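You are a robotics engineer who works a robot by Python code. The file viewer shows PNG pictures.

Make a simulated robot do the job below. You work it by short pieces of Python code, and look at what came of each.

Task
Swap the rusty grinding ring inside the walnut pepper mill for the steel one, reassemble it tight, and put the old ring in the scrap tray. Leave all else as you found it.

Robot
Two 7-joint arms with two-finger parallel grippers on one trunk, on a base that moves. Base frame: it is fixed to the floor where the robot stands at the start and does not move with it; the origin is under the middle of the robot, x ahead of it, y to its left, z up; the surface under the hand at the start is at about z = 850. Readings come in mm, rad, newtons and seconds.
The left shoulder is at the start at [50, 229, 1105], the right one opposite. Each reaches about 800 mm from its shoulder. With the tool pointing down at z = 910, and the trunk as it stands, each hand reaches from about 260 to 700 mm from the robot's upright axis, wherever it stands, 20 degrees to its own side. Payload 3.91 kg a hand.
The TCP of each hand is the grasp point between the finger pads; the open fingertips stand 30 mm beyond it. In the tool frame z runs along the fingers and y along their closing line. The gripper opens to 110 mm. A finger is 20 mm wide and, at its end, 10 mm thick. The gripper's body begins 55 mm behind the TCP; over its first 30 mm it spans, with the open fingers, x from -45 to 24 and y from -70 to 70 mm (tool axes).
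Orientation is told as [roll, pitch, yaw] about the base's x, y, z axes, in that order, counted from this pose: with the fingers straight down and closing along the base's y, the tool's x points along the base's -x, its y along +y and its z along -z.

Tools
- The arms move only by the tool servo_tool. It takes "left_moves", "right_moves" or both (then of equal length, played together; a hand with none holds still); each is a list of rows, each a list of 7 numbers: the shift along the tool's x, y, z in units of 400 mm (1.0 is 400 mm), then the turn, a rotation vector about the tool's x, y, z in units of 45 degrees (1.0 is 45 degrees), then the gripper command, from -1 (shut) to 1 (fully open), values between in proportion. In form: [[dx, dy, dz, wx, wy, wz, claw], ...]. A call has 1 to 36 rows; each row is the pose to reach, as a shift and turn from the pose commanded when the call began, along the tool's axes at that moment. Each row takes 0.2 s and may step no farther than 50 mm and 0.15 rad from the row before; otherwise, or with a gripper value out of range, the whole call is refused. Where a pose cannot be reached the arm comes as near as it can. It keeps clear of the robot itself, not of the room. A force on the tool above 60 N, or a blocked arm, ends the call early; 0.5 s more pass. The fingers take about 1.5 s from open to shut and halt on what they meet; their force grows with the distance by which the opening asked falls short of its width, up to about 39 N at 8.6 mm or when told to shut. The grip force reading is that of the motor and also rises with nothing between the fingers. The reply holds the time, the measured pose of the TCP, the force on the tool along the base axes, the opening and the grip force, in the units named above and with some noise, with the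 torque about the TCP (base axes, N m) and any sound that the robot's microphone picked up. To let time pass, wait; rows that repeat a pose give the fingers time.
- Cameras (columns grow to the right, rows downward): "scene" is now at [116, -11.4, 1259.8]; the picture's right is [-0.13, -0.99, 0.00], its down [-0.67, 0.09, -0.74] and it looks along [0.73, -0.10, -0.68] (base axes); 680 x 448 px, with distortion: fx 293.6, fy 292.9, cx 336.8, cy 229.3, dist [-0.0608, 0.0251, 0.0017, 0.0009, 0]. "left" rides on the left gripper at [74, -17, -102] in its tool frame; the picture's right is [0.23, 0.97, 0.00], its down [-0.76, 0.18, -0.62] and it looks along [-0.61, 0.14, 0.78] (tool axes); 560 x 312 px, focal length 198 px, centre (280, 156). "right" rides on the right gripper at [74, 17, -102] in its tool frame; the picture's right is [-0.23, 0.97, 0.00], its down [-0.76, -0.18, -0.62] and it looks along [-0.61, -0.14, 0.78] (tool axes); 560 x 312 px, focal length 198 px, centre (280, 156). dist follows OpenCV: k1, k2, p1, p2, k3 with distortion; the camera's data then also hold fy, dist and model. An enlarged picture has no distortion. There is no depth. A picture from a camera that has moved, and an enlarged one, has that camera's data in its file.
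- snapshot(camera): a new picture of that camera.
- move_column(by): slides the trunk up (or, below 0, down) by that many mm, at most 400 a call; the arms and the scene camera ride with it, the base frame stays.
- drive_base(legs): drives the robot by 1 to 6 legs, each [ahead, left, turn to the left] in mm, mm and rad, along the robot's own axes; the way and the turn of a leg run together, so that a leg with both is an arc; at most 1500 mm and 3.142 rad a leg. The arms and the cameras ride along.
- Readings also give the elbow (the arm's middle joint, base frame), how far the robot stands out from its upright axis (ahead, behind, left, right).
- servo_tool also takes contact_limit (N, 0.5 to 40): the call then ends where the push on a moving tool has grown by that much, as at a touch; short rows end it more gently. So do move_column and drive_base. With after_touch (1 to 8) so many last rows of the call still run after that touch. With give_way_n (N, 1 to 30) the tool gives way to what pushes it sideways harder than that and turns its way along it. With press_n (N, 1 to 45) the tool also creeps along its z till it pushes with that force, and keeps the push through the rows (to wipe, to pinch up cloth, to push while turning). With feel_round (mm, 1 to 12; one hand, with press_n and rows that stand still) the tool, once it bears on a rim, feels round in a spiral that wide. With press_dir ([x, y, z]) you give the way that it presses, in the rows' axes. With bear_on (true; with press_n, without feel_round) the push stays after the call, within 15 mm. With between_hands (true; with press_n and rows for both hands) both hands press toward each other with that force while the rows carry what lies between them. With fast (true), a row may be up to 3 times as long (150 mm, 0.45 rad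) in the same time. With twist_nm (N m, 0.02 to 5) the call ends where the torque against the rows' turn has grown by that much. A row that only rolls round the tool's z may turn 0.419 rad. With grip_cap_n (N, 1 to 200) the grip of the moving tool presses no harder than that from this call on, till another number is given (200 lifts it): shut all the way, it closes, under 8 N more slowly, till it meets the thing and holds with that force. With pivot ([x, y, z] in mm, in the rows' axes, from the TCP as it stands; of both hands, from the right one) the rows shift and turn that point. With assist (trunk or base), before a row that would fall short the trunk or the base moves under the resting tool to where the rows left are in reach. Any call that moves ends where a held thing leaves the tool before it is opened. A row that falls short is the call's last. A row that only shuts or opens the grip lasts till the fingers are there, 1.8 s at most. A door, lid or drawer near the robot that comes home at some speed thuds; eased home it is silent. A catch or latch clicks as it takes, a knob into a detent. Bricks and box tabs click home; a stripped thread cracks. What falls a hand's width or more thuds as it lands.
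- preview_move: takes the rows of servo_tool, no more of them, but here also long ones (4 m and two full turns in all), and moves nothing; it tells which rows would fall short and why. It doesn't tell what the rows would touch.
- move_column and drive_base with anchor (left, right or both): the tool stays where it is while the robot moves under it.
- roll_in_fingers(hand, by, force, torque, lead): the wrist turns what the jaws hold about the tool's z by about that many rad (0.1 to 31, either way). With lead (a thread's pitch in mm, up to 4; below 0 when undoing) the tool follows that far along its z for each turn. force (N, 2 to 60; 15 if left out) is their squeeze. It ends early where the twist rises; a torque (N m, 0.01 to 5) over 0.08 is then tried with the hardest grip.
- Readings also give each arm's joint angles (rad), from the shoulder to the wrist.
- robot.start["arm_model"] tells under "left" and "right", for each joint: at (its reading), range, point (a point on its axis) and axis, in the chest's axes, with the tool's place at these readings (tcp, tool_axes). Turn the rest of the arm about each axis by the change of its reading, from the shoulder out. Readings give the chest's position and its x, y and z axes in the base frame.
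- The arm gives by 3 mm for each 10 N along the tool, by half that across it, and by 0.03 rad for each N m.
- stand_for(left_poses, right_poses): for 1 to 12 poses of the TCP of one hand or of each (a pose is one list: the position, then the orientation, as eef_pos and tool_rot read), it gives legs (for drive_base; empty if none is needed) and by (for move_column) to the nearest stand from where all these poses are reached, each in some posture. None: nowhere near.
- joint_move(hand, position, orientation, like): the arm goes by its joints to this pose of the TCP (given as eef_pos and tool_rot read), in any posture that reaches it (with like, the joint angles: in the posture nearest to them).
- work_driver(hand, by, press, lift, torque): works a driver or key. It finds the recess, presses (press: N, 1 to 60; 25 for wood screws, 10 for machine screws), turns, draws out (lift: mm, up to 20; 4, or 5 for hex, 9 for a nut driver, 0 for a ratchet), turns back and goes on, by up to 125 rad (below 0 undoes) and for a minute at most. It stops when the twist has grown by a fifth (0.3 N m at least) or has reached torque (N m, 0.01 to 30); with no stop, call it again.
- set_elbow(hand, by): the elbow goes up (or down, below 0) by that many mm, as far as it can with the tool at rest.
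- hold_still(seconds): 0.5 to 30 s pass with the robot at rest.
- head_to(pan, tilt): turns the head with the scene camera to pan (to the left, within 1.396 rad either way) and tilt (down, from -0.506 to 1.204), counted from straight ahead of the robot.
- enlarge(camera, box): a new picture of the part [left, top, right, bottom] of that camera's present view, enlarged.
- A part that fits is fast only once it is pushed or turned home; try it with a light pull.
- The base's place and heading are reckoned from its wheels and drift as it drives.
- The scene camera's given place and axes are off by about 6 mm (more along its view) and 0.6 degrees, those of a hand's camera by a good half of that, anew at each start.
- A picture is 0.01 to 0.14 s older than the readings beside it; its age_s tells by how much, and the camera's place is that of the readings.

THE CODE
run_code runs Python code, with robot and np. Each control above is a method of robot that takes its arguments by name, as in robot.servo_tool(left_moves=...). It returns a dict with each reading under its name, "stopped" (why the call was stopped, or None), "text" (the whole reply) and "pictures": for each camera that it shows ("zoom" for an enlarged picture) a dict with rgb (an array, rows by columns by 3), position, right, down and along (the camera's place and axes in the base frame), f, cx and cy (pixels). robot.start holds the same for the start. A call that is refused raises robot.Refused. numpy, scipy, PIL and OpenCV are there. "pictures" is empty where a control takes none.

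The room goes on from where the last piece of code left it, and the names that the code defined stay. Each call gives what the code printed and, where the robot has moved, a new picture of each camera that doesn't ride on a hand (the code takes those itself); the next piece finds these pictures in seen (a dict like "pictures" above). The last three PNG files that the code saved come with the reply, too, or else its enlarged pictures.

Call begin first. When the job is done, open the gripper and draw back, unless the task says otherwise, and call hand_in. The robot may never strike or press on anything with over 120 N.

Request:
begin()

```text
The code runs in /workdir/runs/start0.
time: 0.0
left_eef_pos: [339.8, 93.0, 1122.1]
left_tool_rot: [0.001, -0.001, -0.001]
left_ft_force: [0.4, -0.6, 0.0]
left_torque: [0.0, 0.02, 0.01]
left_gripper_width: 109.8
left_grasp_force: 0.1
left_joint angles: [1.864, 0.522, -1.187, 1.925, -1.119, 1.955, -1.6]
left_elbow: [314.0, 368.2, 1191.1]
right_eef_pos: [380.8, -290.9, 1093.6]
right_tool_rot: [-0.001, -0.001, 0.001]
right_ft_force: [0.1, 0.1, -0.7]
right_torque: [-0.01, 0.01, 0.01]
right_gripper_width: 109.9
right_grasp_force: 0.0
right_joint angles: [-0.316, 2.274, 0.574, 1.923, -0.895, 1.484, -2.505]
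right_elbow: [129.1, -458.9, 1296.9]
trunk travel left (down, up): [-325.0, 178.0]
robot x, y, heading: [0.9, 0.1, 0.001]
stands out: [429.0, 295.0, 434.0, 533.0]
chest position: [-0.1, 0.4, 1104.5]
chest axes: [[1.0, 0.0, 0.0], [0.0, 1.0, 0.0], [0.0, 0.0, 1.0]]
head pan, tilt: [-0.131, 0.745]
at 0 s; pictures: scene
```

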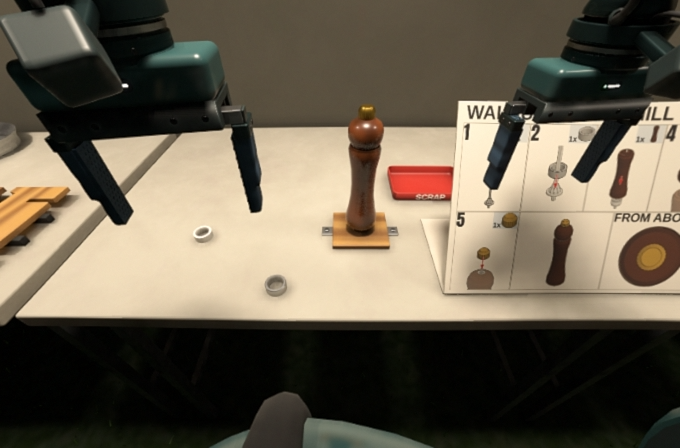

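```python
from PIL import Image
import cv2
def save(p,name):
    Image.fromarray(p['rgb']).save(name)
print(robot.start.keys())
r=robot.enlarge(camera='scene',box=[300,90,440,260]); save(r['pictures']['zoom'],'a.png'); print(r['text']); print({k:v for k,v in r['pictures']['zoom'].items() if k!='rgb'}, r['pictures']['zoom']['rgb'].shape)
r=robot.enlarge(camera='scene',box=[440,90,680,300]); save(r['pictures']['zoom'],'b.png')
r=robot.enlarge(camera='scene',box=[180,210,310,305]); save(r['pictures']['zoom'],'c.png')
```

```text
dict_keys(['stopped', 'text', 'time', 'left_eef_pos', 'left_tool_rot', 'left_ft_force', 'left_torque', 'left_gripper_width', 'left_grasp_force', 'left_joint angles', 'left_elbow', 'right_eef_pos', 'right_tool_rot', 'right_ft_force', 'right_torque', 'right_gripper_width', 'right_grasp_force', 'right_joint angles', 'right_elbow', 'trunk travel left (down, up)', 'robot x, y, heading', 'stands out', 'chest position', 'chest axes', 'head pan, tilt', 'pictures', 'arm_model'])
2.59 times; it has an f, cx and cy of its own
{'position': array([ 116. ,  -11.4, 1259.8]), 'right': array([-0.1302, -0.9915,  0.    ]), 'down': array([-0.672 ,  0.0882, -0.7352]), 'along': array([ 0.729 , -0.0957, -0.6778]), 'f': 759.6, 'cx': 252.3, 'cy': 369.0, 'age_s': 0.035} (449, 680, 3)
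at 0 s; pictures: a.png, b.png, c.png
```

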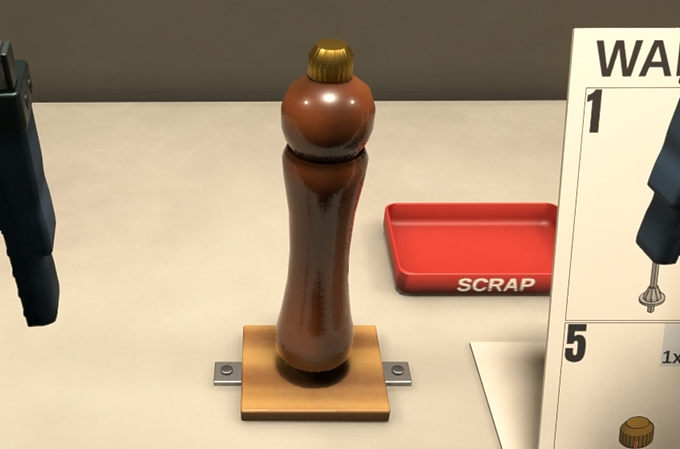

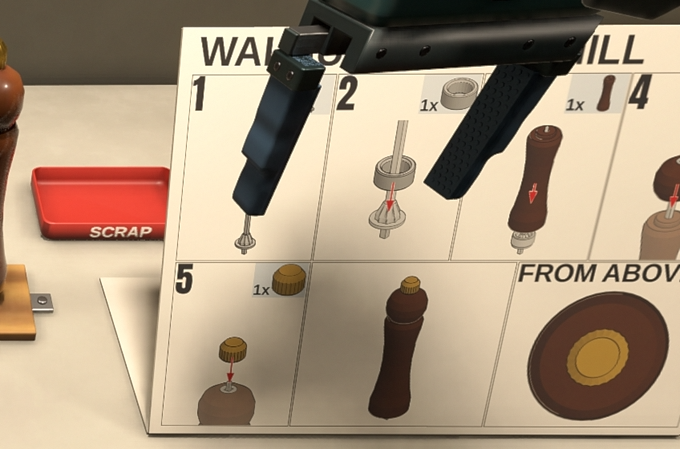

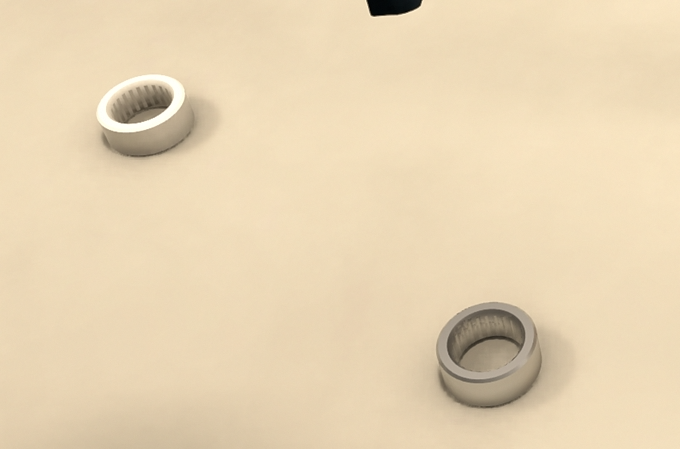

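```python
from scipy.spatial.transform import Rotation as Rot
R0=np.diag([-1.,1,-1])
def rpy2R(rpy): return Rot.from_euler('xyz',rpy).as_matrix()@R0
def R2rpy(R): return Rot.from_matrix(R@R0).as_euler('xyz')
S={'last':robot.start}
def snap(c,name=None):
    r=robot.snapshot(camera=c); p=r['pictures'][c]
    if name: save(p,name)
    return p
def zoom(c,box,name=None):
    r=robot.enlarge(camera=c,box=[int(b) for b in box]); p=r['pictures']['zoom']
    if name: save(p,name)
    return p
def ray(p,u,v):
    if 'dist' in p and p['dist'] is not None and np.any(p['dist']):
        K=np.array([[p['f'],0,p['cx']],[0,p.get('fy',p['f']),p['cy']],[0,0,1]])
        x,y=cv2.undistortPoints(np.array([[[u,v]]],float),K,np.array(p['dist'],float))[0,0]
    else:
        x=(u-p['cx'])/p['f']; y=(v-p['cy'])/p.get('fy',p['f'])
    d=np.array(p['along'])+x*np.array(p['right'])+y*np.array(p['down'])
    return np.array(p['position'],float), d/np.linalg.norm(d)
def onz(p,u,v,z):
    o,d=ray(p,u,v); return o+d*(z-o[2])/d[2]
def proj(p,X):
    X=np.array(X,float)-p['position']; z=X@p['along']; x=X@p['right']/z; y=X@p['down']/z
    if 'dist' in p and p['dist'] is not None and np.any(p['dist']):
        k1,k2,p1,p2,k3=p['dist']; r2=x*x+y*y; s=1+k1*r2+k2*r2*r2+k3*r2**3
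        x,y=x*s+2*p1*x*y+p2*(r2+2*x*x), y*s+p1*(r2+2*y*y)+2*p2*x*y
    return np.array([p['cx']+p['f']*x,p['cy']+p.get('fy',p['f'])*y])
def tri(rays):
    A=np.zeros((3,3)); b=np.zeros(3)
    for o,d in rays:
        M=np.eye(3)-np.outer(d,d); A+=M; b+=M@o
    X=np.linalg.solve(A,b)
    return X,[round(float(np.linalg.norm(np.cross(X-o,d))),2) for o,d in rays]
np.set_printoptions(precision=3,suppress=True,linewidth=160)
pl=snap('left','a.png'); pr=snap('right','b.png')
ps=robot.start['pictures']['scene']
print({k:v for k,v in ps.items() if k!='rgb'})
print({k:v for k,v in pl.items() if k!='rgb'})
for n,u,v in [('white',203,237),('steel',275,288),('base fl',332,249),('base fr',389,249),('tray fl',392,200),('card bl',444,293),('card foot',420,219),('table edge',340,318)]:
    print(n,onz(ps,u,v,850))
print(robot.start['arm_model'])
```

```text
{'position': array([ 116. ,  -11.4, 1259.8]), 'right': array([-0.13 , -0.992,  0.   ]), 'down': array([-0.672,  0.088, -0.735]), 'along': array([ 0.729, -0.096, -0.678]), 'f': 293.6, 'cx': 336.8, 'cy': 229.3, 'fy': 292.9, 'dist': array([-0.061,  0.025,  0.002,  0.001,  0.   ]), 'model': 'radial', 'age_s': 0.035}
{'position': array([ 264.6,   75.6, 1223.4]), 'right': array([-0.227,  0.974, -0.001]), 'down': array([0.761, 0.178, 0.624]), 'along': array([ 0.608,  0.141, -0.781]), 'f': 198.1, 'cx': 280.0, 'cy': 156.0, 'age_s': 0.032}
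white [569.519 202.83  850.   ]
steel [424.36   54.015 850.   ]
base fl [502.52  -52.846 850.   ]
base fr [ 488.22  -161.451  850.   ]
tray fl [ 639.731 -209.133  850.   ]
card bl [ 376.764 -227.063  850.   ]
card foot [ 566.076 -250.954  850.   ]
table edge [353.93  -47.619 850.   ]
{'left': {'at': [1.86314, 0.52255, -1.18647, 1.92492, -1.11911, 1.95494, -1.59977], 'range': [[-1.15192, 2.96706], [-0.40143, 2.56563], [-2.56563, 2.56563], [0.03491, 2.51327], [-2.86234, 2.86234], [-2.00713, 2.00713], [-3.00197, 3.00197]], 'point': [[50.0, 164.6, 0.0], [50.0, 229.0, 0.0], [127.2, 275.4, 23.2], [313.9, 367.7, 87.3], [334.4, 282.5, 131.4], [339.8, 93.5, 207.9], [339.8, 93.5, 152.9]], 'axis': [[0.0, -1.0, 0.0], [-0.2882, 0.0, 0.9576], [-0.8298, -0.4991, -0.2497], [0.4463, -0.3248, -0.8338], [-0.0266, 0.9266, -0.3752], [0.9996, 0.0288, 0.0004], [-0.0004, 0.0004, 1.0]], 'slides': [False, False, False, False, False, False, False], 'tcp': [339.9, 93.4, 17.9], 'tool_axes': [[-1.0, 0.0001, -0.0004], [0.0001, 1.0, -0.0004], [0.0004, -0.0004, -1.0]]}, 'right': {'at': [-0.31625, 2.27416, 0.57509, 1.92283, -0.89483, 1.48353, -2.50402], 'range': [[-1.15192, 2.96706], [-0.40143, 2.56563], [-2.56563, 2.56563], [0.03491, 2.51327], [-2.86234, 2.86234], [-2.00713, 2.00713], [-3.00197, 3.00197]], 'point': [[50.0, -164.6, 0.0], [50.0, -229.0, 0.0], [68.7, -299.9, 57.2], [130.9, -458.4, 193.2], [217.9, -413.4, 197.3], [381.2, -292.3, 179.6], [381.2, -292.3, 124.6]], 'axis': [[0.0, -1.0, 0.0], [-0.9504, 0.0, 0.3111], [0.2012, -0.7627, 0.6147], [-0.3178, 0.5427, 0.7775], [0.8004, 0.5932, -0.0869], [-0.5954, 0.8034, 0.0004], [0.0, 0.0005, -1.0]], 'slides': [False, False, False, False, False, False, False], 'tcp': [381.2, -292.2, -10.4], 'tool_axes': [[-1.0, -0.0002, 0.0], [-0.0002, 1.0, 0.0005], [0.0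, 0.0005, -1.0]]}}
at 0 s; pictures: a.png, b.png
```

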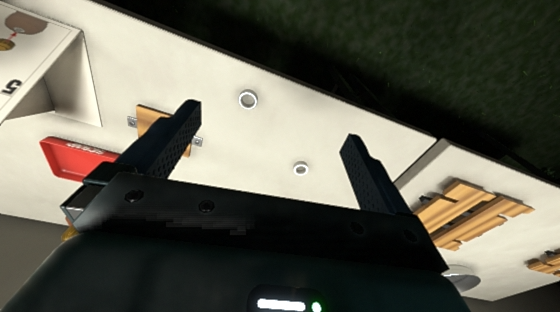

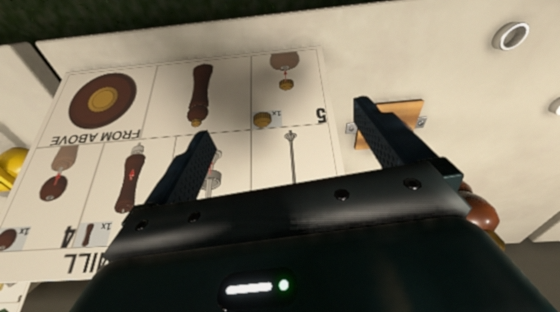

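```python
G={'left':1.0,'right':1.0}
def upd(r):
    S['last']=r; return r
def pose(h):
    r=S['last']; return np.array(r[h+'_eef_pos'],float), rpy2R(r[h+'_tool_rot'])
def g_of(w): return float(np.clip(w/55.-1,-1,1))
def brief(r,h=None):
    for hh in ([h] if h else ['left','right']):
        print(hh,'pos',r[hh+'_eef_pos'],'rot',r[hh+'_tool_rot'],'F',r[hh+'_ft_force'],'T',r[hh+'_torque'],'w',r[hh+'_gripper_width'],'gf',r[hh+'_grasp_force'])
    ex=[l for l in r['text'].split('\n') if not l.startswith(('left_','right_','trunk','robot x','stands out','chest','head pan'))]
    print('  stopped:',r['stopped'],'|',' ; '.join(ex))
def rows_to(h,pos=None,R=None,grip=None,step=30,astep=0.12,n=None,hold=0,start=None):
    p0,Rr=start if start is not None else pose(h)
    pos=p0 if pos is None else np.array(pos,float)
    if R is None: R=Rr
    elif np.shape(R)==(3,): R=rpy2R(R)
    d=Rr.T@(pos-p0); w=Rot.from_matrix(Rr.T@R).as_rotvec()
    if n is None: n=max(1,int(np.ceil(np.linalg.norm(d)/step)),int(np.ceil(np.linalg.norm(w)/astep)))
    g=G[h] if grip is None else grip
    rows=[list(d*k/n/400)+list(w*k/n/(np.pi/4))+[g] for k in range(1,n+1)]
    rows+= [rows[-1]]*hold
    return [[float(x) for x in r] for r in rows]
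def goto(h,pos=None,R=None,grip=None,step=30,astep=0.12,n=None,hold=0,quiet=False,**kw):
    rows=rows_to(h,pos,R,grip,step,astep,n,hold)
    assert len(rows)<=36,len(rows)
    if grip is not None: G[h]=grip
    r=upd(robot.servo_tool(**{h+'_moves':rows},**kw))
    if not quiet: brief(r,h)
    return r
def rel(h,d=(0,0,0),w=(0,0,0),grip=None,step=30,astep=0.12,n=None,hold=0,quiet=False,**kw):
    # base-frame shift & rotvec, relative to the commanded pose
    p0,Rr=pose(h)
    return goto(h,p0+np.array(d,float),Rot.from_rotvec(w).as_matrix()@Rr,grip,step,astep,n,hold,quiet,**kw)
def prev(h,pos,R):
    rows=rows_to(h,pos,R,step=50,astep=0.15)
    r=robot.preview_move(**{h+'_moves':rows[:36]}); print(r['text']); return r
r=goto('right',[330,-400,1230])
r=upd(robot.head_to(pan=-0.55,tilt=0.6)); 
p=snap('scene')
```

```text
right pos [330.7, -401.9, 1229.9] rot [0.004, -0.001, 0.0] F [0.2, -0.2, -0.2] T [-0.02, 0.02, 0.0] w 109.9 gf 0.0
  stopped: None | time: 1.9 ; right joints allow a turn about the tool's z of: [6.109, -0.175]
at 3 s; pictures: scene
```

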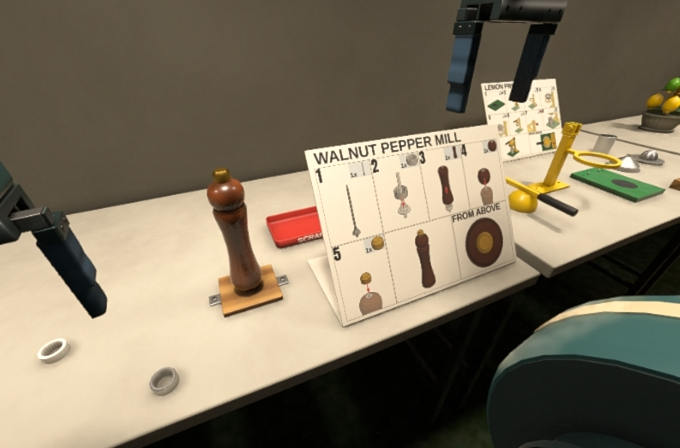

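```python
zoom('scene',[305,140,425,250],'a.png');zoom('scene',[405,120,520,230],'b.png');zoom('scene',[325,200,520,325],'c.png')
```

```text
at 3 s; pictures: a.png, b.png, c.png
```

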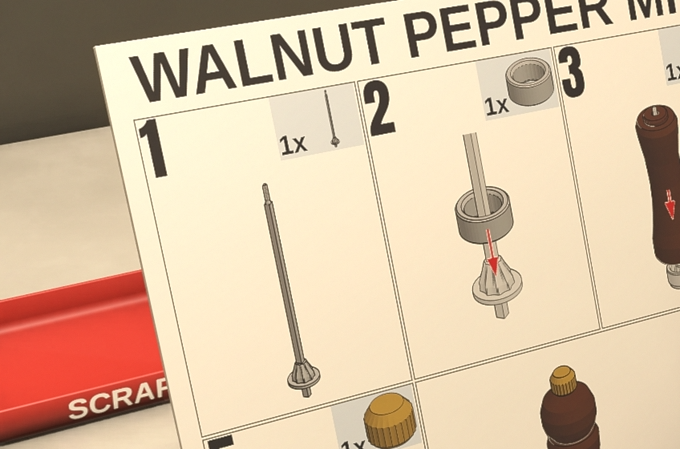

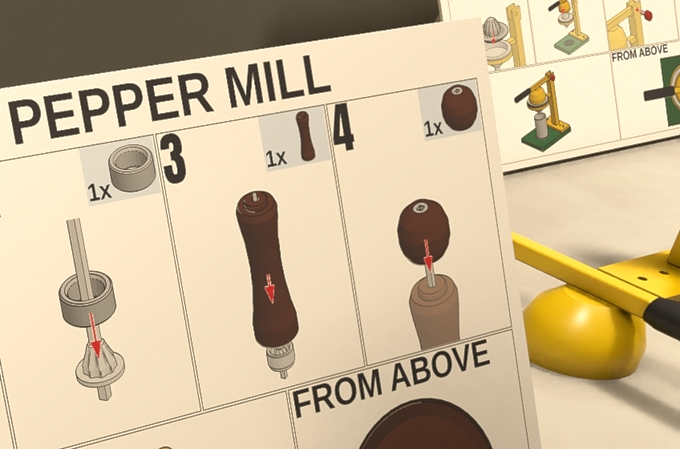

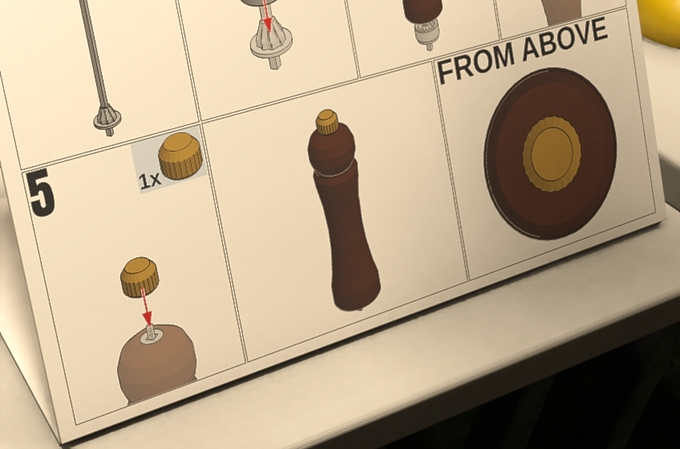

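```python
zoom('scene',[345,255,400,320],'a.png');zoom('scene',[465,135,510,210],'b.png')
r=upd(robot.head_to(pan=-0.2,tilt=0.6))
p1=snap('scene')
z1=zoom('scene',[290,130,400,310],'c.png'); print({k:v for k,v in z1.items() if k!='rgb'})
```

```text
{'position': array([ 120.6,  -18.6, 1272.7]), 'right': array([-0.199, -0.98 ,  0.   ]), 'down': array([-0.555,  0.113, -0.824]), 'along': array([ 0.808, -0.164, -0.566]), 'f': 724.7, 'cx': 319.5, 'cy': 248.3, 'age_s': 0.023}
at 4 s; pictures: scene, a.png, b.png, c.png
```

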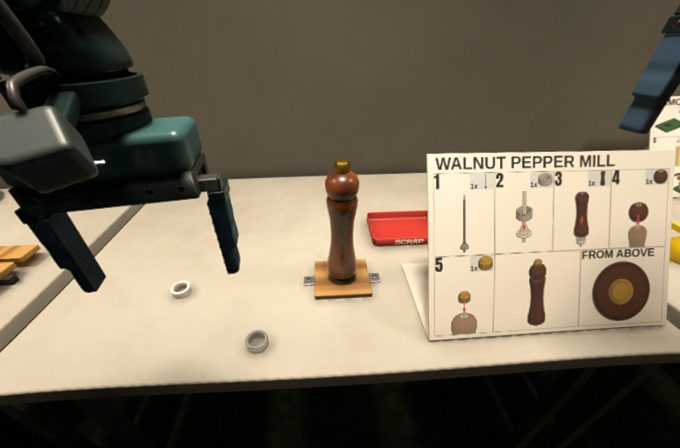

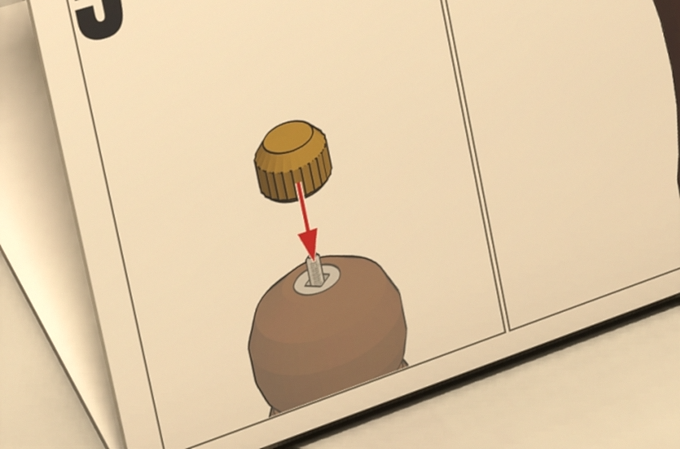

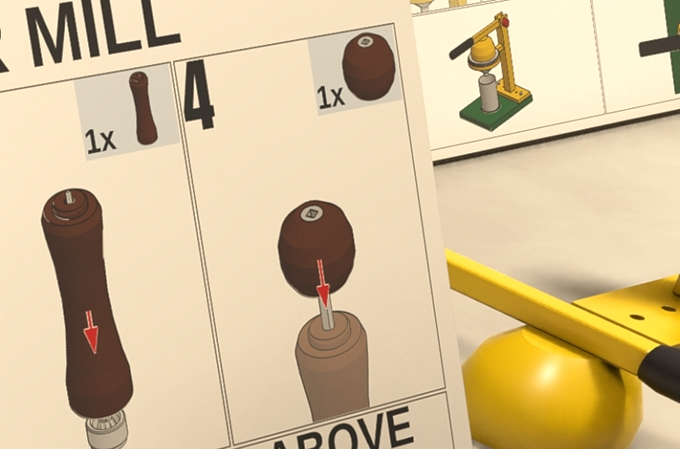

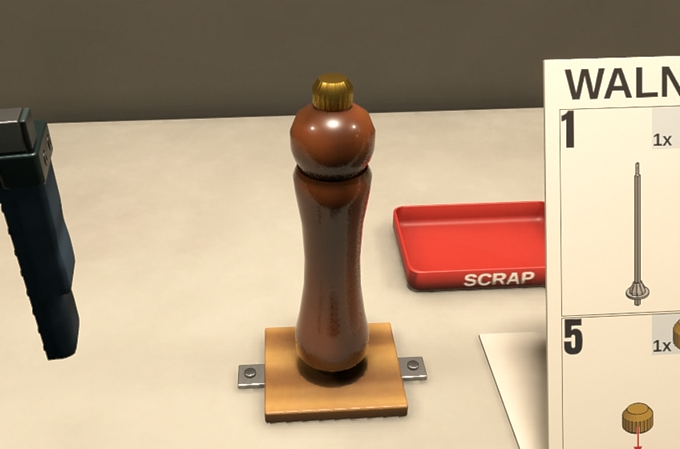

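```python
a=onz(z1,251,374,853);b=onz(z1,413,367,853);print(a,b,(a+b)/2)
for uv in [(266,328),(392,323),(407,405),(265,411)]: print(onz(z1,*uv,862))
print(onz(z1,407,415,850),onz(z1,265,421,850))
def onaxis(p,u,v,c):
    o,d=ray(p,u,v); t=((np.array(c[:2])-o[:2])@d[:2])/(d[:2]@d[:2]); return o+t*d
c=(a+b)/2
for n,uv in [('nut top',(333,78)),('nut base',(333,103)),('head mid',(333,140)),('neck',(333,170)),('waist',(332,250)),('bottom',(332,352))]:
    print(n,onaxis(z1,*uv,c))
for n,(u1,u2,v) in [('nut',(313,354,95)),('head',(290,376,138)),('bodytop',(294,372,180)),('waist',(303,361,250)),('bot',(296,369,340))]:
    print(n,np.linalg.norm(onaxis(z1,u1,v,c)-onaxis(z1,u2,v,c)))
for n,uv in [('card TL',(428,153)),('card BL',(429,340)),('card BR',(667,325)),('foot',(402,264))]:
    print(n,onz(p1,*uv,850))
print(onz(p1,181,292,850),onz(p1,257,345,850))
print(onz(p1,366,213,865),onz(p1,372,246,850))
```

```text
[553.056 -49.449 853.   ] [ 534.503 -181.593  853.   ] [ 543.78  -115.521  853.   ]
[596.943 -68.356 862.   ]
[ 581.657 -176.768  862.   ]
[ 486.966 -161.093  862.   ]
[502.479 -54.298 862.   ]
[ 487.713 -162.178  850.   ] [503.531 -53.93  850.   ]
nut top [ 544.259 -113.377 1103.932]
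nut base [ 544.222 -113.549 1087.259]
head mid [ 544.163 -113.816 1061.268]
neck [ 544.112 -114.046 1038.951]
waist [ 544.12  -114.011  973.219]
bottom [ 543.907 -114.961  873.408]
nut 25.979514315653407
head 56.31556502770411
bodytop 53.01047962869492
waist 42.09582243045959
bot 57.80819416990918
card TL [1200.708 -625.927  850.   ]
card BL [ 376.264 -226.056  850.   ]
card BR [ 316.761 -652.891  850.   ]
foot [ 564.83  -253.619  850.   ]
[571.584 202.635 850.   ] [423.357  52.481 850.   ]
[ 762.618 -228.779  865.   ] [ 639.394 -208.509  850.   ]
at 4 s; pictures: none, as the robot has not moved
```

```python
r=upd(robot.move_column(by=150)); brief(r)
print(r['right_joint angles'],r['left_joint angles'])
for yaw in [0,0.8,1.57,-0.8]:
  for z in [1330,1045]:
    print('yaw',yaw,'z',z); prev('right',[544,-115,z],[0,0,yaw])
```

```text
left pos [340.5, 93.8, 1270.9] rot [0.001, -0.001, -0.001] F [0.0, 0.2, 0.8] T [0.03, 0.02, 0.02] w 109.8 gf 0.0
right pos [329.8, -401.5, 1380.2] rot [0.0, -0.001, -0.001] F [-0.2, 0.5, -0.4] T [0.04, 0.01, -0.02] w 109.9 gf 0.1
  stopped: None | time: 6.8
[-0.021, 2.168, 0.552, 1.593, -0.895, 1.984, -2.791] [1.866, 0.525, -1.19, 1.927, -1.117, 1.951, -1.6]
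yaw 0 z 1330
right hand would fall short: row 6, 7, 8 (row 6: joint 2, 6 at its end (1 is at the shoulder); short by 19.0 mm and 0.0 rad; another posture of the arm reaches the last pose; with assist the robot looks for a place from which the rows are in reach)
yaw 0 z 1045
right hand would fall short: row 9, 10 (row 9: joint 1, 2 at its end (1 is at the shoulder); short by 46.0 mm and 0.0 rad; another posture of the arm reaches the last pose; with assist the robot looks for a place from which the rows are in reach)
yaw 0.8 z 1330
right hand would fall short: row 6, 7, 8 (row 6: joint 2, 6 at its end (1 is at the shoulder); short by 19.0 mm and 0.035 rad; another posture of the arm reaches the last pose; with assist the robot looks for a place from which the rows are in reach)
yaw 0.8 z 1045
right hand would fall short: row 9, 10 (row 9: joint 1, 2 at its end (1 is at the shoulder); short by 45.0 mm and 0.07 rad; another posture of the arm reaches the last pose; with assist the robot looks for a place from which the rows are in reach)
yaw 1.57 z 1330
right hand would fall short: row 5, 6, 7, 8, 9, 10, 11 (row 5: joint 6, 7 at its end (1 is at the shoulder); short by 31.0 mm and 0.14 rad; another posture of the arm reaches the last pose; with assist the robot looks for a place from which the rows are in reach)
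yaw 1.57 z 1045
right hand would fall short: row 6, 7, 8, 9, 10, 11 (row 6: joint 1, 7 at its end (1 is at the shoulder); short by 40.0 mm and 0.14 rad; another posture of the arm reaches the last pose; with assist the robot looks for a place from which the rows are in reach)
yaw -0.8 z 1330
right hand would fall short: row 6, 7, 8 (row 6: joint 2, 6 at its end (1 is at the shoulder); short by 19.0 mm and 0.035 rad; another posture of the arm reaches the last pose; with assist the robot looks for a place from which the rows are in reach)
yaw -0.8 z 1045
right hand would fall short: row 9, 10 (row 9: joint 1, 2 at its end (1 is at the shoulder); short by 46.0 mm and 0.07 rad; another posture of the arm reaches the last pose; with assist the robot looks for a place from which the rows are in reach)
at 7 s; pictures: scene
```

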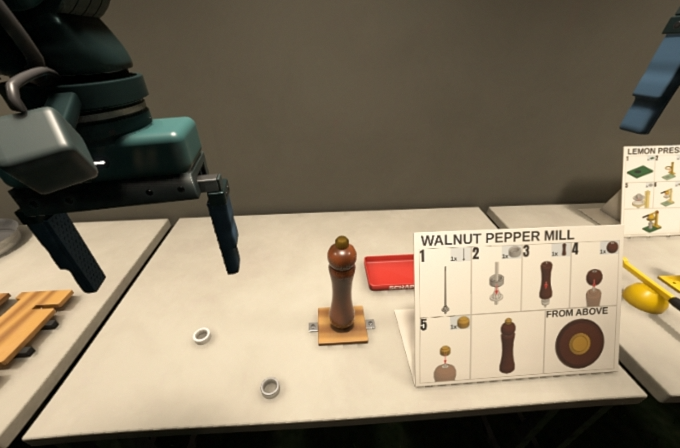

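```python
from scipy.optimize import least_squares
AM=robot.start['arm_model']
def fk(h,q,chest=None,full=False):
    m=AM[h]; R=np.eye(3); t=np.zeros(3); pts=[]
    for i in range(7):
        p=np.array(m['point'][i]); a=np.array(m['axis'][i]); a=a/np.linalg.norm(a)
        pts.append(R@p+t)
        Ri=Rot.from_rotvec(a*(q[i]-m['at'][i])).as_matrix()
        t=t+R@(p-Ri@p); R=R@Ri
    c=np.array(S['last']['chest position']) if chest is None else np.array(chest)
    P=R@np.array(m['tcp'])+t+c; RR=R@np.array(m['tool_axes']).T
    return (P,RR,np.array(pts)+c) if full else (P,RR)
def margin(h,q):
    rg=np.array(AM[h]['range']); return np.minimum(q-rg[:,0],rg[:,1]-q)
def ik(h,pos,R,q0,chest=None,wm=0.3):
    if np.shape(R)==(3,): R=rpy2R(R)
    rg=np.array(AM[h]['range'])
    def f(q):
        P,RR=fk(h,q,chest)
        return np.r_[(P-pos),300*Rot.from_matrix(RR@R.T).as_rotvec(), wm*10*np.maximum(0,0.6-margin(h,q))**2, 0.1*(q-q0)]
    s=least_squares(f,np.clip(q0,rg[:,0]+1e-3,rg[:,1]-1e-3),bounds=(rg[:,0],rg[:,1]),max_nfev=60)
    return s.x,np.linalg.norm(s.fun[:6])
rng=np.random.default_rng(0)
def iks(h,pos,R,chest=None,n=12):
    rg=np.array(AM[h]['range']); out=[]
    for k in range(n):
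        q,e=ik(h,np.array(pos,float),R,rng.uniform(rg[:,0],rg[:,1]),chest)
        if e<1.5 and not any(np.abs(q-o).max()<0.4 for o in out): out.append(q)
    for q in out: print('  ',q,'margin',round(margin(h,q).min(),2),'elbow',fk(h,q,chest,True)[2][3])
    return out
print(S['last']['chest position'], fk('right',S['last']['right_joint angles']))
for z in [1045,1300]:
    print(z); iks('right',[544,-115,z],[0,0,0])
p2=snap('scene')
z2=zoom('scene',[295,225,395,355],'a.png')
print(tri([ray(p1,428,153),ray(p2,414,232)]))
```

```text
[-1.1, -0.8, 1255.2] (array([ 328.602, -402.314, 1380.129]), array([[-1.   ,  0.001,  0.001],
       [ 0.001,  1.   ,  0.002],
       [-0.001,  0.002, -1.   ]]))
1045
   [ 1.826  0.344 -2.064  1.308  1.924 -1.257  0.847] margin 0.5 elbow [ 339.404 -317.961 1320.999]
   [ 1.583  0.412 -1.657  1.307 -1.539  1.495 -2.248] margin 0.51 elbow [ 340.924 -335.69  1257.008]
1300
   [ 2.233  0.211 -2.058  0.958  2.272 -1.708  0.633] margin 0.3 elbow [ 296.71  -277.527 1436.326]
   [ 2.262  0.194 -2.129  0.958 -0.808  1.682 -2.532] margin 0.32 elbow [ 292.584 -273.126 1442.91 ]
(array([ 521.916, -244.174, 1115.658]), [0.07, 0.07])
at 7 s; pictures: a.png
```

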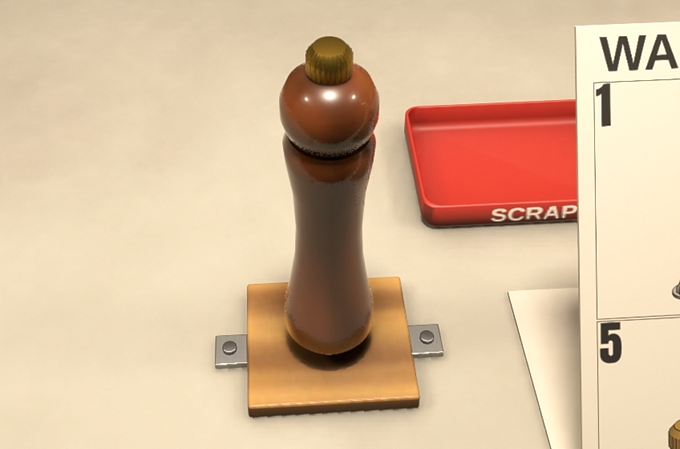

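```python
def Rside(az,tilt):
    a,t=np.radians(az),np.radians(tilt)
    z=np.array([np.cos(t)*np.cos(a),np.cos(t)*np.sin(a),-np.sin(t)]); x=np.array([np.sin(t)*np.cos(a),np.sin(t)*np.sin(a),np.cos(t)])
    return np.c_[x,np.cross(z,x),z]
for az in [-45,-65]:
  for P in [[544,-115,880],[544,-115,1140],[423,52,867]]:
    print(az,P); iks('left',P,Rside(az,35),n=10)
print(S['last']['left_joint angles'])
```

```text
-45 [544, -115, 880]
   [ 0.698  0.077 -1.136  1.22  -2.764  0.577  0.339] margin 0.1 elbow [ 254.828  234.13  1022.691]
   [ 0.376 -0.23  -0.489  1.22   0.293 -0.737  2.765] margin 0.17 elbow [175.43  148.464 982.925]
-45 [544, -115, 1140]
   [ 0.682 -0.379 -0.401  1.617  0.188 -1.441  2.962] margin 0.02 elbow [ 242.856  106.419 1045.316]
   [ 1.482  0.245 -1.483  1.617 -2.281  0.872  0.796] margin 0.58 elbow [ 353.44   284.05  1229.931]
   [ 2.023  0.11  -2.144  1.618  0.908 -0.415 -1.747] margin 0.42 elbow [ 332.47   245.468 1380.87 ]
-45 [423, 52, 867]
   [ 1.16   0.674 -2.076  1.89  -0.352 -0.587 -1.454] margin 0.49 elbow [ 277.162  407.949 1145.245]
   [-0.123  0.118 -0.309  1.89  -2.587  0.885 -0.59 ] margin 0.28 elbow [ 29.806 258.798 946.655]
   [ 1.318  0.584 -2.287  1.89   2.693  0.65   1.943] margin 0.17 elbow [ 304.081  386.55  1175.757]
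   [-0.143  0.051 -0.254  1.89   0.553 -0.923  2.474] margin 0.45 elbow [ 23.865 239.051 945.755]
-65 [544, -115, 880]
   [ 0.747  0.079 -1.062  1.078  1.145 -0.587  2.559] margin 0.44 elbow [ 267.081  235.305 1034.183]
   [ 0.919  0.14  -1.393  1.078 -1.798  0.41  -0.457] margin 0.54 elbow [ 297.366  252.056 1070.273]
   [ 1.139  0.135 -1.798  1.078 -1.476  0.185 -0.407] margin 0.54 elbow [ 328.394  250.554 1121.46 ]
-65 [544, -115, 1140]
   [ 0.836 -0.173 -0.469  1.495  0.708 -1.405  2.784] margin 0.22 elbow [ 286.22   165.934 1064.666]
   [ 2.128  0.04  -2.391  1.496 -2.497 -0.144  1.594] margin 0.17 elbow [ 319.903  226.948 1407.051]
   [ 1.667  0.285 -1.721  1.495 -1.576  0.499  0.131] margin 0.69 elbow [ 350.826  296.42  1281.458]
-65 [423, 52, 867]
   [ 0.839  0.782 -1.575  1.77  -2.157  0.231 -0.067] margin 0.71 elbow [ 222.949  432.444 1098.695]
   [ 1.168  0.727 -2.012  1.77  -0.324 -0.117 -1.686] margin 0.55 elbow [ 269.734  420.691 1151.844]
   [ 1.075  0.754 -1.887  1.77   0.28  -0.116 -2.354] margin 0.65 elbow [ 256.104  426.624 1136.048]
   [ 0.442  0.703 -1.047  1.77  -2.006  0.508 -0.49 ] margin 0.74 elbow [ 163.978  415.504 1035.709]
[1.866, 0.525, -1.19, 1.927, -1.117, 1.951, -1.6]
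at 7 s; pictures: none, as the robot has not moved
```

```python
RL=Rside(-55,35)
def jm(h,pos,R,like=None):
    if np.shape(R)==(3,3): R=R2rpy(R)
    kw={} if like is None else {'like':[float(x) for x in like]}
    r=upd(robot.joint_move(hand=h,position=[float(x) for x in pos],orientation=[float(x) for x in R],**kw)); brief(r,h); print(r[h+'_joint angles']); return r
q,e=ik('left',np.array([440,110,1120]),RL,np.array([1.3,0.5,-1.5,1.8,-2.0,0.6,0.2])); print(q,e)
jm('left',[440,110,1120],RL,q)
q,e=ik('right',np.array([530,-130,1290]),[0,0,0],np.array([2.2,0.2,-2.0,1,2.2,-1.7,0.6])); print(q,e)
jm('right',[530,-130,1290],[0,0,0],q)
snap('left','a.png');snap('right','b.png')
```

```text
[ 1.337  1.113 -1.404  2.236 -1.884  0.656  0.251] 0.002692231421216524
left pos [439.5, 109.8, 1120.7] rot [-0.001, 0.963, 2.183] F [0.4, -0.6, -0.4] T [0.0, 0.0, -0.01] w 109.8 gf 0.0
  stopped: None | time: 9.4
[1.274, 1.107, -1.325, 2.246, -1.895, 0.693, 0.255]
[ 2.299  0.28  -2.133  1.108  2.322 -1.64   0.65 ] 0.0010957891802241566
right pos [529.6, -129.3, 1290.5] rot [0.004, 0.002, 0.002] F [-0.2, 0.7, 0.0] T [-0.04, 0.0, 0.01] w 109.9 gf 0.2
  stopped: None | time: 16.4
[2.251, 0.307, -2.044, 1.11, 2.248, -1.672, 0.681]
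at 16 s; pictures: scene, a.png, b.png
```

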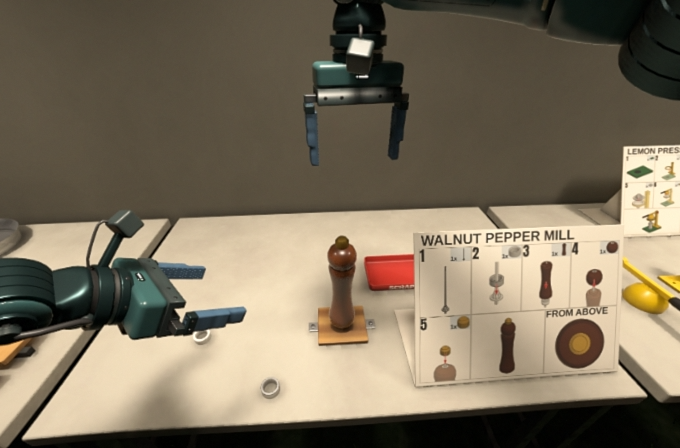

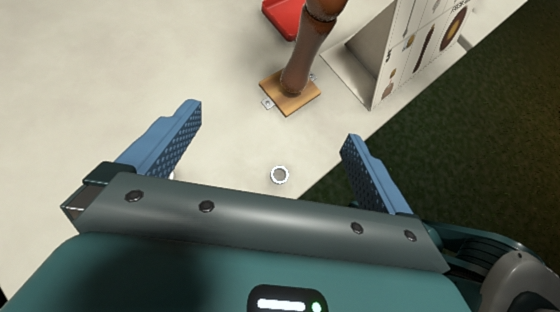

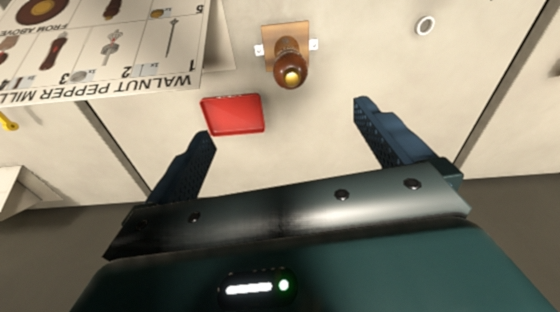

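```python
def zat(c,X,half=40,name=None):
    p=snap(c); u,v=proj(p,X); H,W=p['rgb'].shape[:2]
    hw=half*W/H
    u=np.clip(u,hw,W-hw); v=np.clip(v,half,H-half)
    return zoom(c,[u-hw,v-half,u+hw,v+half],name)
NUT=np.array([544,-115,1104.])
goto('right',[544,-115,1180],[0,0,0],hold=2)
za=zat('right',NUT,40,'a.png')
goto('right',[544,-115,1180],[0,0,-1.57],hold=2)
zb=zat('right',NUT,40,'b.png')
goto('right',[544,-115,1180],[0,0,-2.2],hold=2); print(S['last']['right_joint angles'])
zc=zat('right',NUT,40,'c.png')
for z in (za,zb,zc): print(proj(z,NUT),z['f'],z['position'])
```

```text
right pos [543.7, -117.7, 1178.7] rot [-0.004, 0.003, 0.004] F [-0.7, 0.9, -0.9] T [0.01, 0.0, 0.0] w 109.9 gf 0.1
  stopped: None | time: 17.9 ; right joints allow a turn about the tool's z of: [2.443, -3.84]
right pos [545.2, -113.0, 1181.0] rot [0.005, 0.0, -1.576] F [0.1, 0.3, 0.2] T [-0.04, -0.02, -0.01] w 109.9 gf 0.2
  stopped: None | time: 21.4 ; right joints allow a turn about the tool's z of: [0.873, -5.411]
right pos [544.1, -116.5, 1179.5] rot [0.006, 0.0, -2.2] F [-0.2, -0.1, 0.0] T [0.0, -0.02, -0.02] w 109.9 gf 0.1
  stopped: None | time: 23.1 ; right joints allow a turn about the tool's z of: [0.175, -5.934]
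[2.162, 0.274, -2.218, 1.248, 2.264, -1.379, 2.915]
[282.186 157.946] 770.5 [ 471.1  -99.9 1280.3]
[281.944 159.687] 770.5 [ 563.3  -40.1 1281.6]
[281.401 156.535] 772.7 [ 599.2  -65.6 1280.9]
at 23 s; pictures: scene, a.png, b.png, c.png
```

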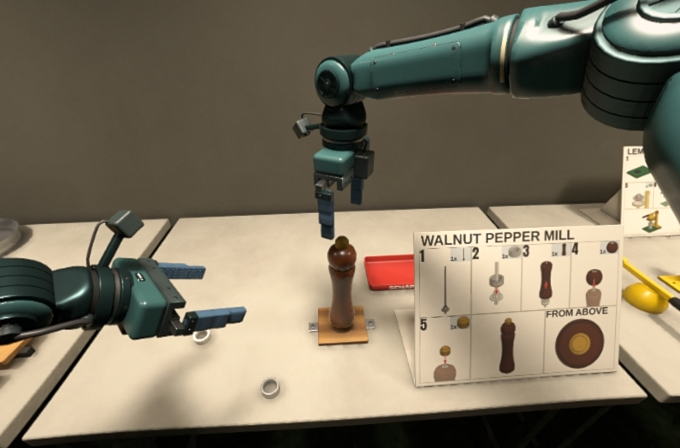

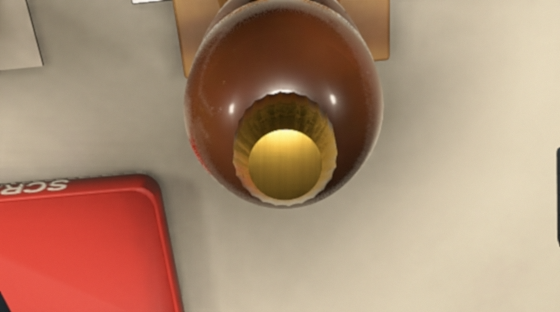

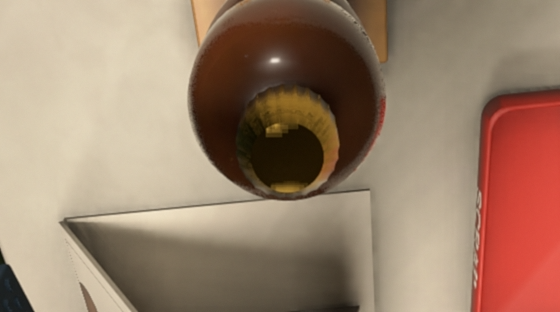

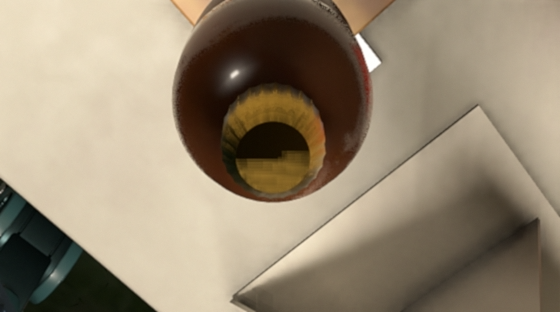

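```python
print(tri([ray(za,285,164),ray(zb,288,158),ray(zc,274,157)]))
for z,uv in [(za,(285,164)),(zb,(288,158)),(zc,(274,157))]: print(onz(z,*uv,1104))
for k in range(6):
    r=upd(robot.hold_still(seconds=0.5)); print(r['right_eef_pos'],r['right_tool_rot'],r['right_ft_force'],r['chest position'],r['robot x, y, heading'],r['left_eef_pos'])
r=robot.snapshot(camera='right'); print(r.keys())
```

```text
(array([ 544.648, -113.747, 1106.71 ]), [0.73, 1.15, 1.25])
[ 545.614 -114.682 1104.   ]
[ 545.534 -114.925 1104.   ]
[ 542.778 -113.729 1104.   ]
[544.0, -116.4, 1179.6] [0.004, 0.0, -2.198] [0.0, 0.2, 0.7] [-0.4, -0.4, 1256.2] [0.9, 0.1, 0.001] [439.5, 109.3, 1119.5]
[544.1, -116.5, 1179.5] [0.004, 0.0, -2.198] [0.0, -0.5, 0.7] [-0.4, -0.4, 1256.2] [0.9, 0.1, 0.001] [439.5, 109.3, 1119.5]
[544.1, -116.5, 1179.5] [0.004, 0.0, -2.198] [0.3, 0.5, 0.6] [-0.4, -0.4, 1256.2] [0.9, 0.1, 0.001] [439.5, 109.3, 1119.5]
[544.1, -116.4, 1179.6] [0.004, 0.0, -2.198] [0.0, -0.6, -0.6] [-0.4, -0.4, 1256.2] [0.9, 0.1, 0.001] [439.5, 109.3, 1119.5]
[544.0, -116.4, 1179.5] [0.004, 0.0, -2.198] [0.8, -0.3, -0.4] [-0.4, -0.4, 1256.2] [0.9, 0.1, 0.001] [439.5, 109.3, 1119.5]
[544.0, -116.4, 1179.5] [0.004, 0.0, -2.198] [0.2, -0.7, -0.3] [-0.4, -0.4, 1256.2] [0.9, 0.1, 0.001] [439.5, 109.3, 1119.5]
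dict_keys(['stopped', 'text', 'taken', 'pictures'])
at 26 s; pictures: scene
```

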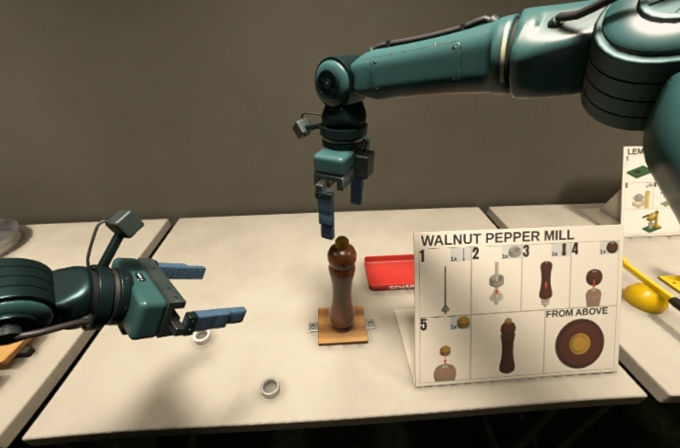

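```python
def fine(h,pos,R=None,tol=0.4,atol=0.003,it=4,quiet=False,**kw):
    pos=np.array(pos,float)
    if R is None: R=pose(h)[1]
    elif np.shape(R)==(3,): R=rpy2R(R)
    for k in range(it):
        p,Rr=pose(h)
        if np.linalg.norm(p-pos)<tol and Rot.from_matrix(Rr.T@R).magnitude()<atol: break
        r=goto(h,pos,R,hold=2,quiet=True,**kw)
        if r['stopped']: print('STOP',r['stopped']); break
    if not quiet: brief(S['last'],h)
    return S['last']
goto('right',[544.6,-114.2,1180],[0,0,0],astep=0.14,quiet=True)
fine('right',[544.6,-114.2,1180],[0,0,1.57])
zd=zat('right',NUT,40,'a.png')
fine('right',[544.6,-114.2,1150],[0,0,0])
ze=zat('right',NUT,40,'b.png')
snap('right','c.png')
```

```text
right pos [544.8, -115.7, 1180.1] rot [-0.003, 0.004, 1.57] F [-0.6, 0.3, -0.1] T [0.01, -0.02, -0.01] w 109.9 gf 0.1
  stopped: None | time: 35.2 ; right joints allow a turn about the tool's z of: [4.014, -2.269]
right pos [544.0, -113.3, 1150.1] rot [0.0, 0.001, 0.002] F [0.2, -0.8, 1.0] T [0.0, 0.01, 0.01] w 109.9 gf 0.1
  stopped: None | time: 40.6 ; right joints allow a turn about the tool's z of: [2.443, -3.84]
at 41 s; pictures: scene, a.png, b.png, c.png
```

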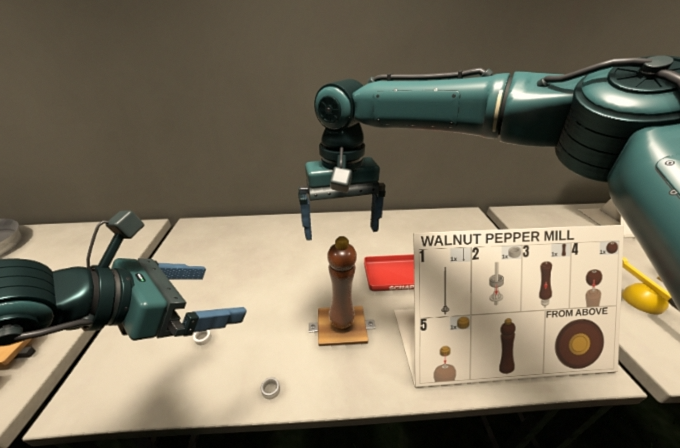

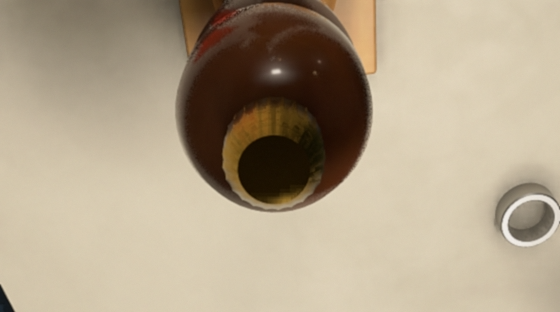

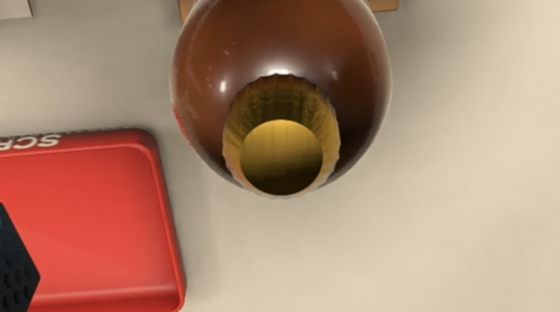

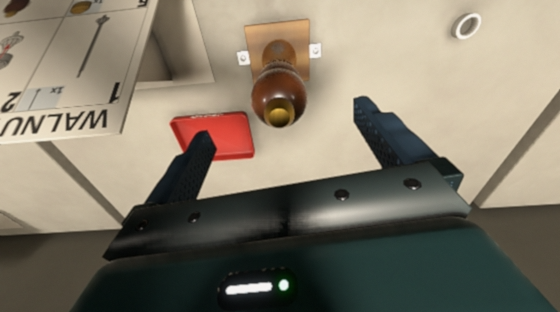

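```python
obs=[(za,(285,164)),(zb,(288,158)),(zc,(274,157)),(zd,(274,169)),(ze,(281,157))]
print(tri([ray(z,*uv) for z,uv in obs]))
for z,uv in obs: print(onz(z,*uv,1105))
def step(h,d=(0,0,0),w=(0,0,0),grip=None,n=1,hold=2,**kw):
    return rel(h,d,w,grip=grip,n=n,hold=hold,**kw)
for d in [(0,0,0),(0,-0.5,0),(0,-0.5,0),(0,-0.5,0),(0,0.5,0),(0,0.5,0),(0.5,0,0),(0.5,0,0),(0,0,0)]:
    r=step('right',d,quiet=True); print(d,r['right_eef_pos'],r['right_tool_rot'],r['chest position'],r['time'])
```

```text
(array([ 544.759, -114.126, 1105.747]), [0.42, 0.95, 1.66, 1.58, 1.51])
[ 545.192 -114.598 1105.   ]
[ 545.634 -114.504 1105.   ]
[ 543.097 -113.457 1105.   ]
[ 546.382 -113.324 1105.   ]
[ 543.702 -114.942 1105.   ]
(0, 0, 0) [544.1, -113.3, 1150.1] [0.0, 0.001, 0.002] [0.4, -0.2, 1255.6] 41.3
(0, -0.5, 0) [544.1, -113.3, 1150.1] [0.0, 0.001, 0.002] [0.4, -0.2, 1255.6] 42.0
(0, -0.5, 0) [544.5, -114.4, 1151.2] [0.0, 0.001, 0.002] [0.4, -0.2, 1255.6] 42.7
(0, -0.5, 0) [544.6, -114.4, 1151.2] [0.0, 0.001, 0.002] [0.4, -0.2, 1255.6] 43.4
(0, 0.5, 0) [544.5, -114.4, 1151.2] [0.0, 0.001, 0.002] [0.4, -0.2, 1255.6] 44.1
(0, 0.5, 0) [544.6, -114.4, 1151.2] [0.0, 0.001, 0.002] [0.4, -0.2, 1255.6] 44.8
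(0.5, 0, 0) [544.6, -114.4, 1151.2] [0.0, 0.001, 0.002] [0.4, -0.2, 1255.6] 45.5
(0.5, 0, 0) [544.6, -113.1, 1151.4] [0.0, 0.001, 0.002] [0.4, -0.2, 1255.6] 46.2
(0, 0, 0) [544.5, -113.1, 1151.3] [0.0, 0.001, 0.002] [0.4, -0.2, 1255.6] 46.9
at 47 s; pictures: scene
```

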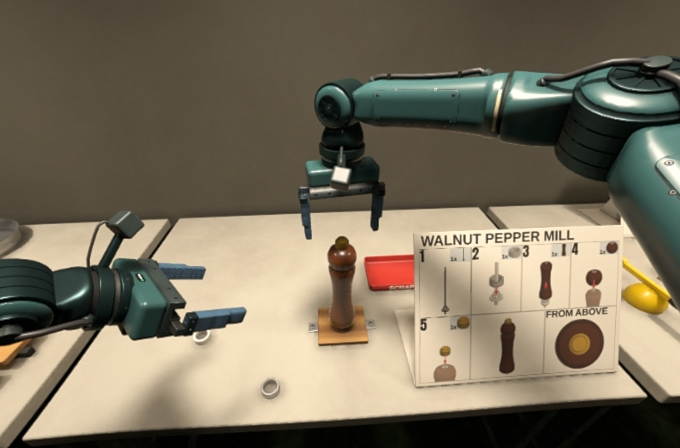

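```python
AX=np.array([544.8,-114.1])
def grip(h,g,**kw):
    G[h]=g
    r=upd(robot.servo_tool(**{h+'_moves':[[0,0,0,0,0,0,g]]*3},**kw)); brief(r,h); return r
grip('right',-1)
r=goto('right',[*AX,1125],[0,0,0],step=1.5,contact_limit=2.5)
r=upd(robot.hold_still(seconds=0.5)); brief(r,'right')
zoom('scene',[310,215,375,280],'a.png')
r=goto('right',[*AX,1150],[0,0,0],hold=1)
```

```text
right pos [544.5, -113.2, 1151.5] rot [0.008, -0.003, 0.004] F [-0.4, 0.3, -0.2] T [-0.03, 0.0, -0.01] w 0.0 gf 30.4
  stopped: None | time: 49.1 ; right joints allow a turn about the tool's z of: [2.443, -3.84]
right pos [543.2, -114.4, 1136.5] rot [0.001, -0.001, -0.004] F [0.4, 0.2, 0.8] T [0.0, -0.01, 0.0] w 0.0 gf 29.9
  stopped: stopped in row 12 (right hand): the force on the tool changed by as much as was asked; the commanded pose now lies on the row's line, as far along as the tool got | time: 52.1 ; right joints allow a turn about the tool's z of: [2.443, -3.84] ; stopped in row 12 (right hand): the force on the tool changed by as much as was asked; the commanded pose now lies on the row's line, as far along as the tool got
right pos [543.2, -114.4, 1136.5] rot [0.001, -0.001, -0.004] F [-0.1, -0.8, 0.7] T [-0.02, 0.01, 0.02] w 0.0 gf 30.4
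  stopped: None | time: 52.6
right pos [545.3, -115.7, 1150.6] rot [0.001, -0.001, -0.002] F [-0.2, 0.2, -0.2] T [-0.02, -0.01, 0.02] w 0.0 gf 30.4
  stopped: None | time: 53.1 ; right joints allow a turn about the tool's z of: [2.443, -3.84]
at 53 s; pictures: scene, a.png
```

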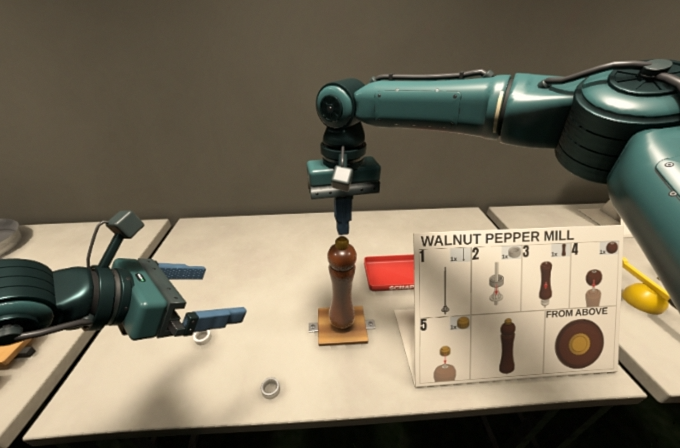

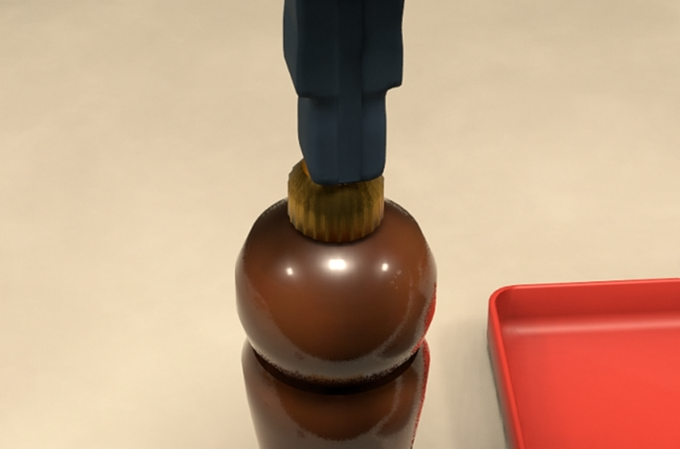

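```python
grip('right',g_of(46))
goto('right',[*AX,1121],[0,0,0],step=10,hold=1,quiet=True)
fine('right',[*AX,1120.5],[0,0,0],tol=0.8,atol=0.005)
zoom('scene',[310,215,375,280],'a.png')
r=grip('right',-1,grip_cap_n=200)
r=upd(robot.hold_still(seconds=0.5)); brief(r,'right')
zoom('scene',[310,215,375,280],'b.png')
zat('right',[*AX,1100],50,'c.png')
```

```text
right pos [545.5, -115.3, 1150.5] rot [-0.006, 0.0, -0.002] F [-0.9, 0.7, -0.3] T [0.0, -0.02, 0.01] w 46.2 gf 0.0
  stopped: None | time: 54.5 ; right joints allow a turn about the tool's z of: [2.443, -3.84]
right pos [544.4, -114.3, 1120.5] rot [-0.006, 0.0, -0.003] F [1.0, -1.1, 0.6] T [-0.01, 0.02, 0.03] w 46.2 gf 0.0
  stopped: None | time: 58.4 ; right joints allow a turn about the tool's z of: [2.443, -3.84]
right pos [546.0, -111.4, 1120.2] rot [0.003, -0.004, -0.003] F [0.0, -1.3, -0.2] T [0.05, -0.04, 0.0] w 25.0 gf 39.4
  stopped: None | time: 59.6 ; right joints allow a turn about the tool's z of: [2.443, -3.84]
right pos [546.0, -111.4, 1120.2] rot [0.003, -0.004, -0.003] F [0.9, -0.6, 0.1] T [0.08, -0.03, 0.01] w 25.0 gf 39.6
  stopped: None | time: 60.1
at 60 s; pictures: scene, a.png, b.png, c.png
```

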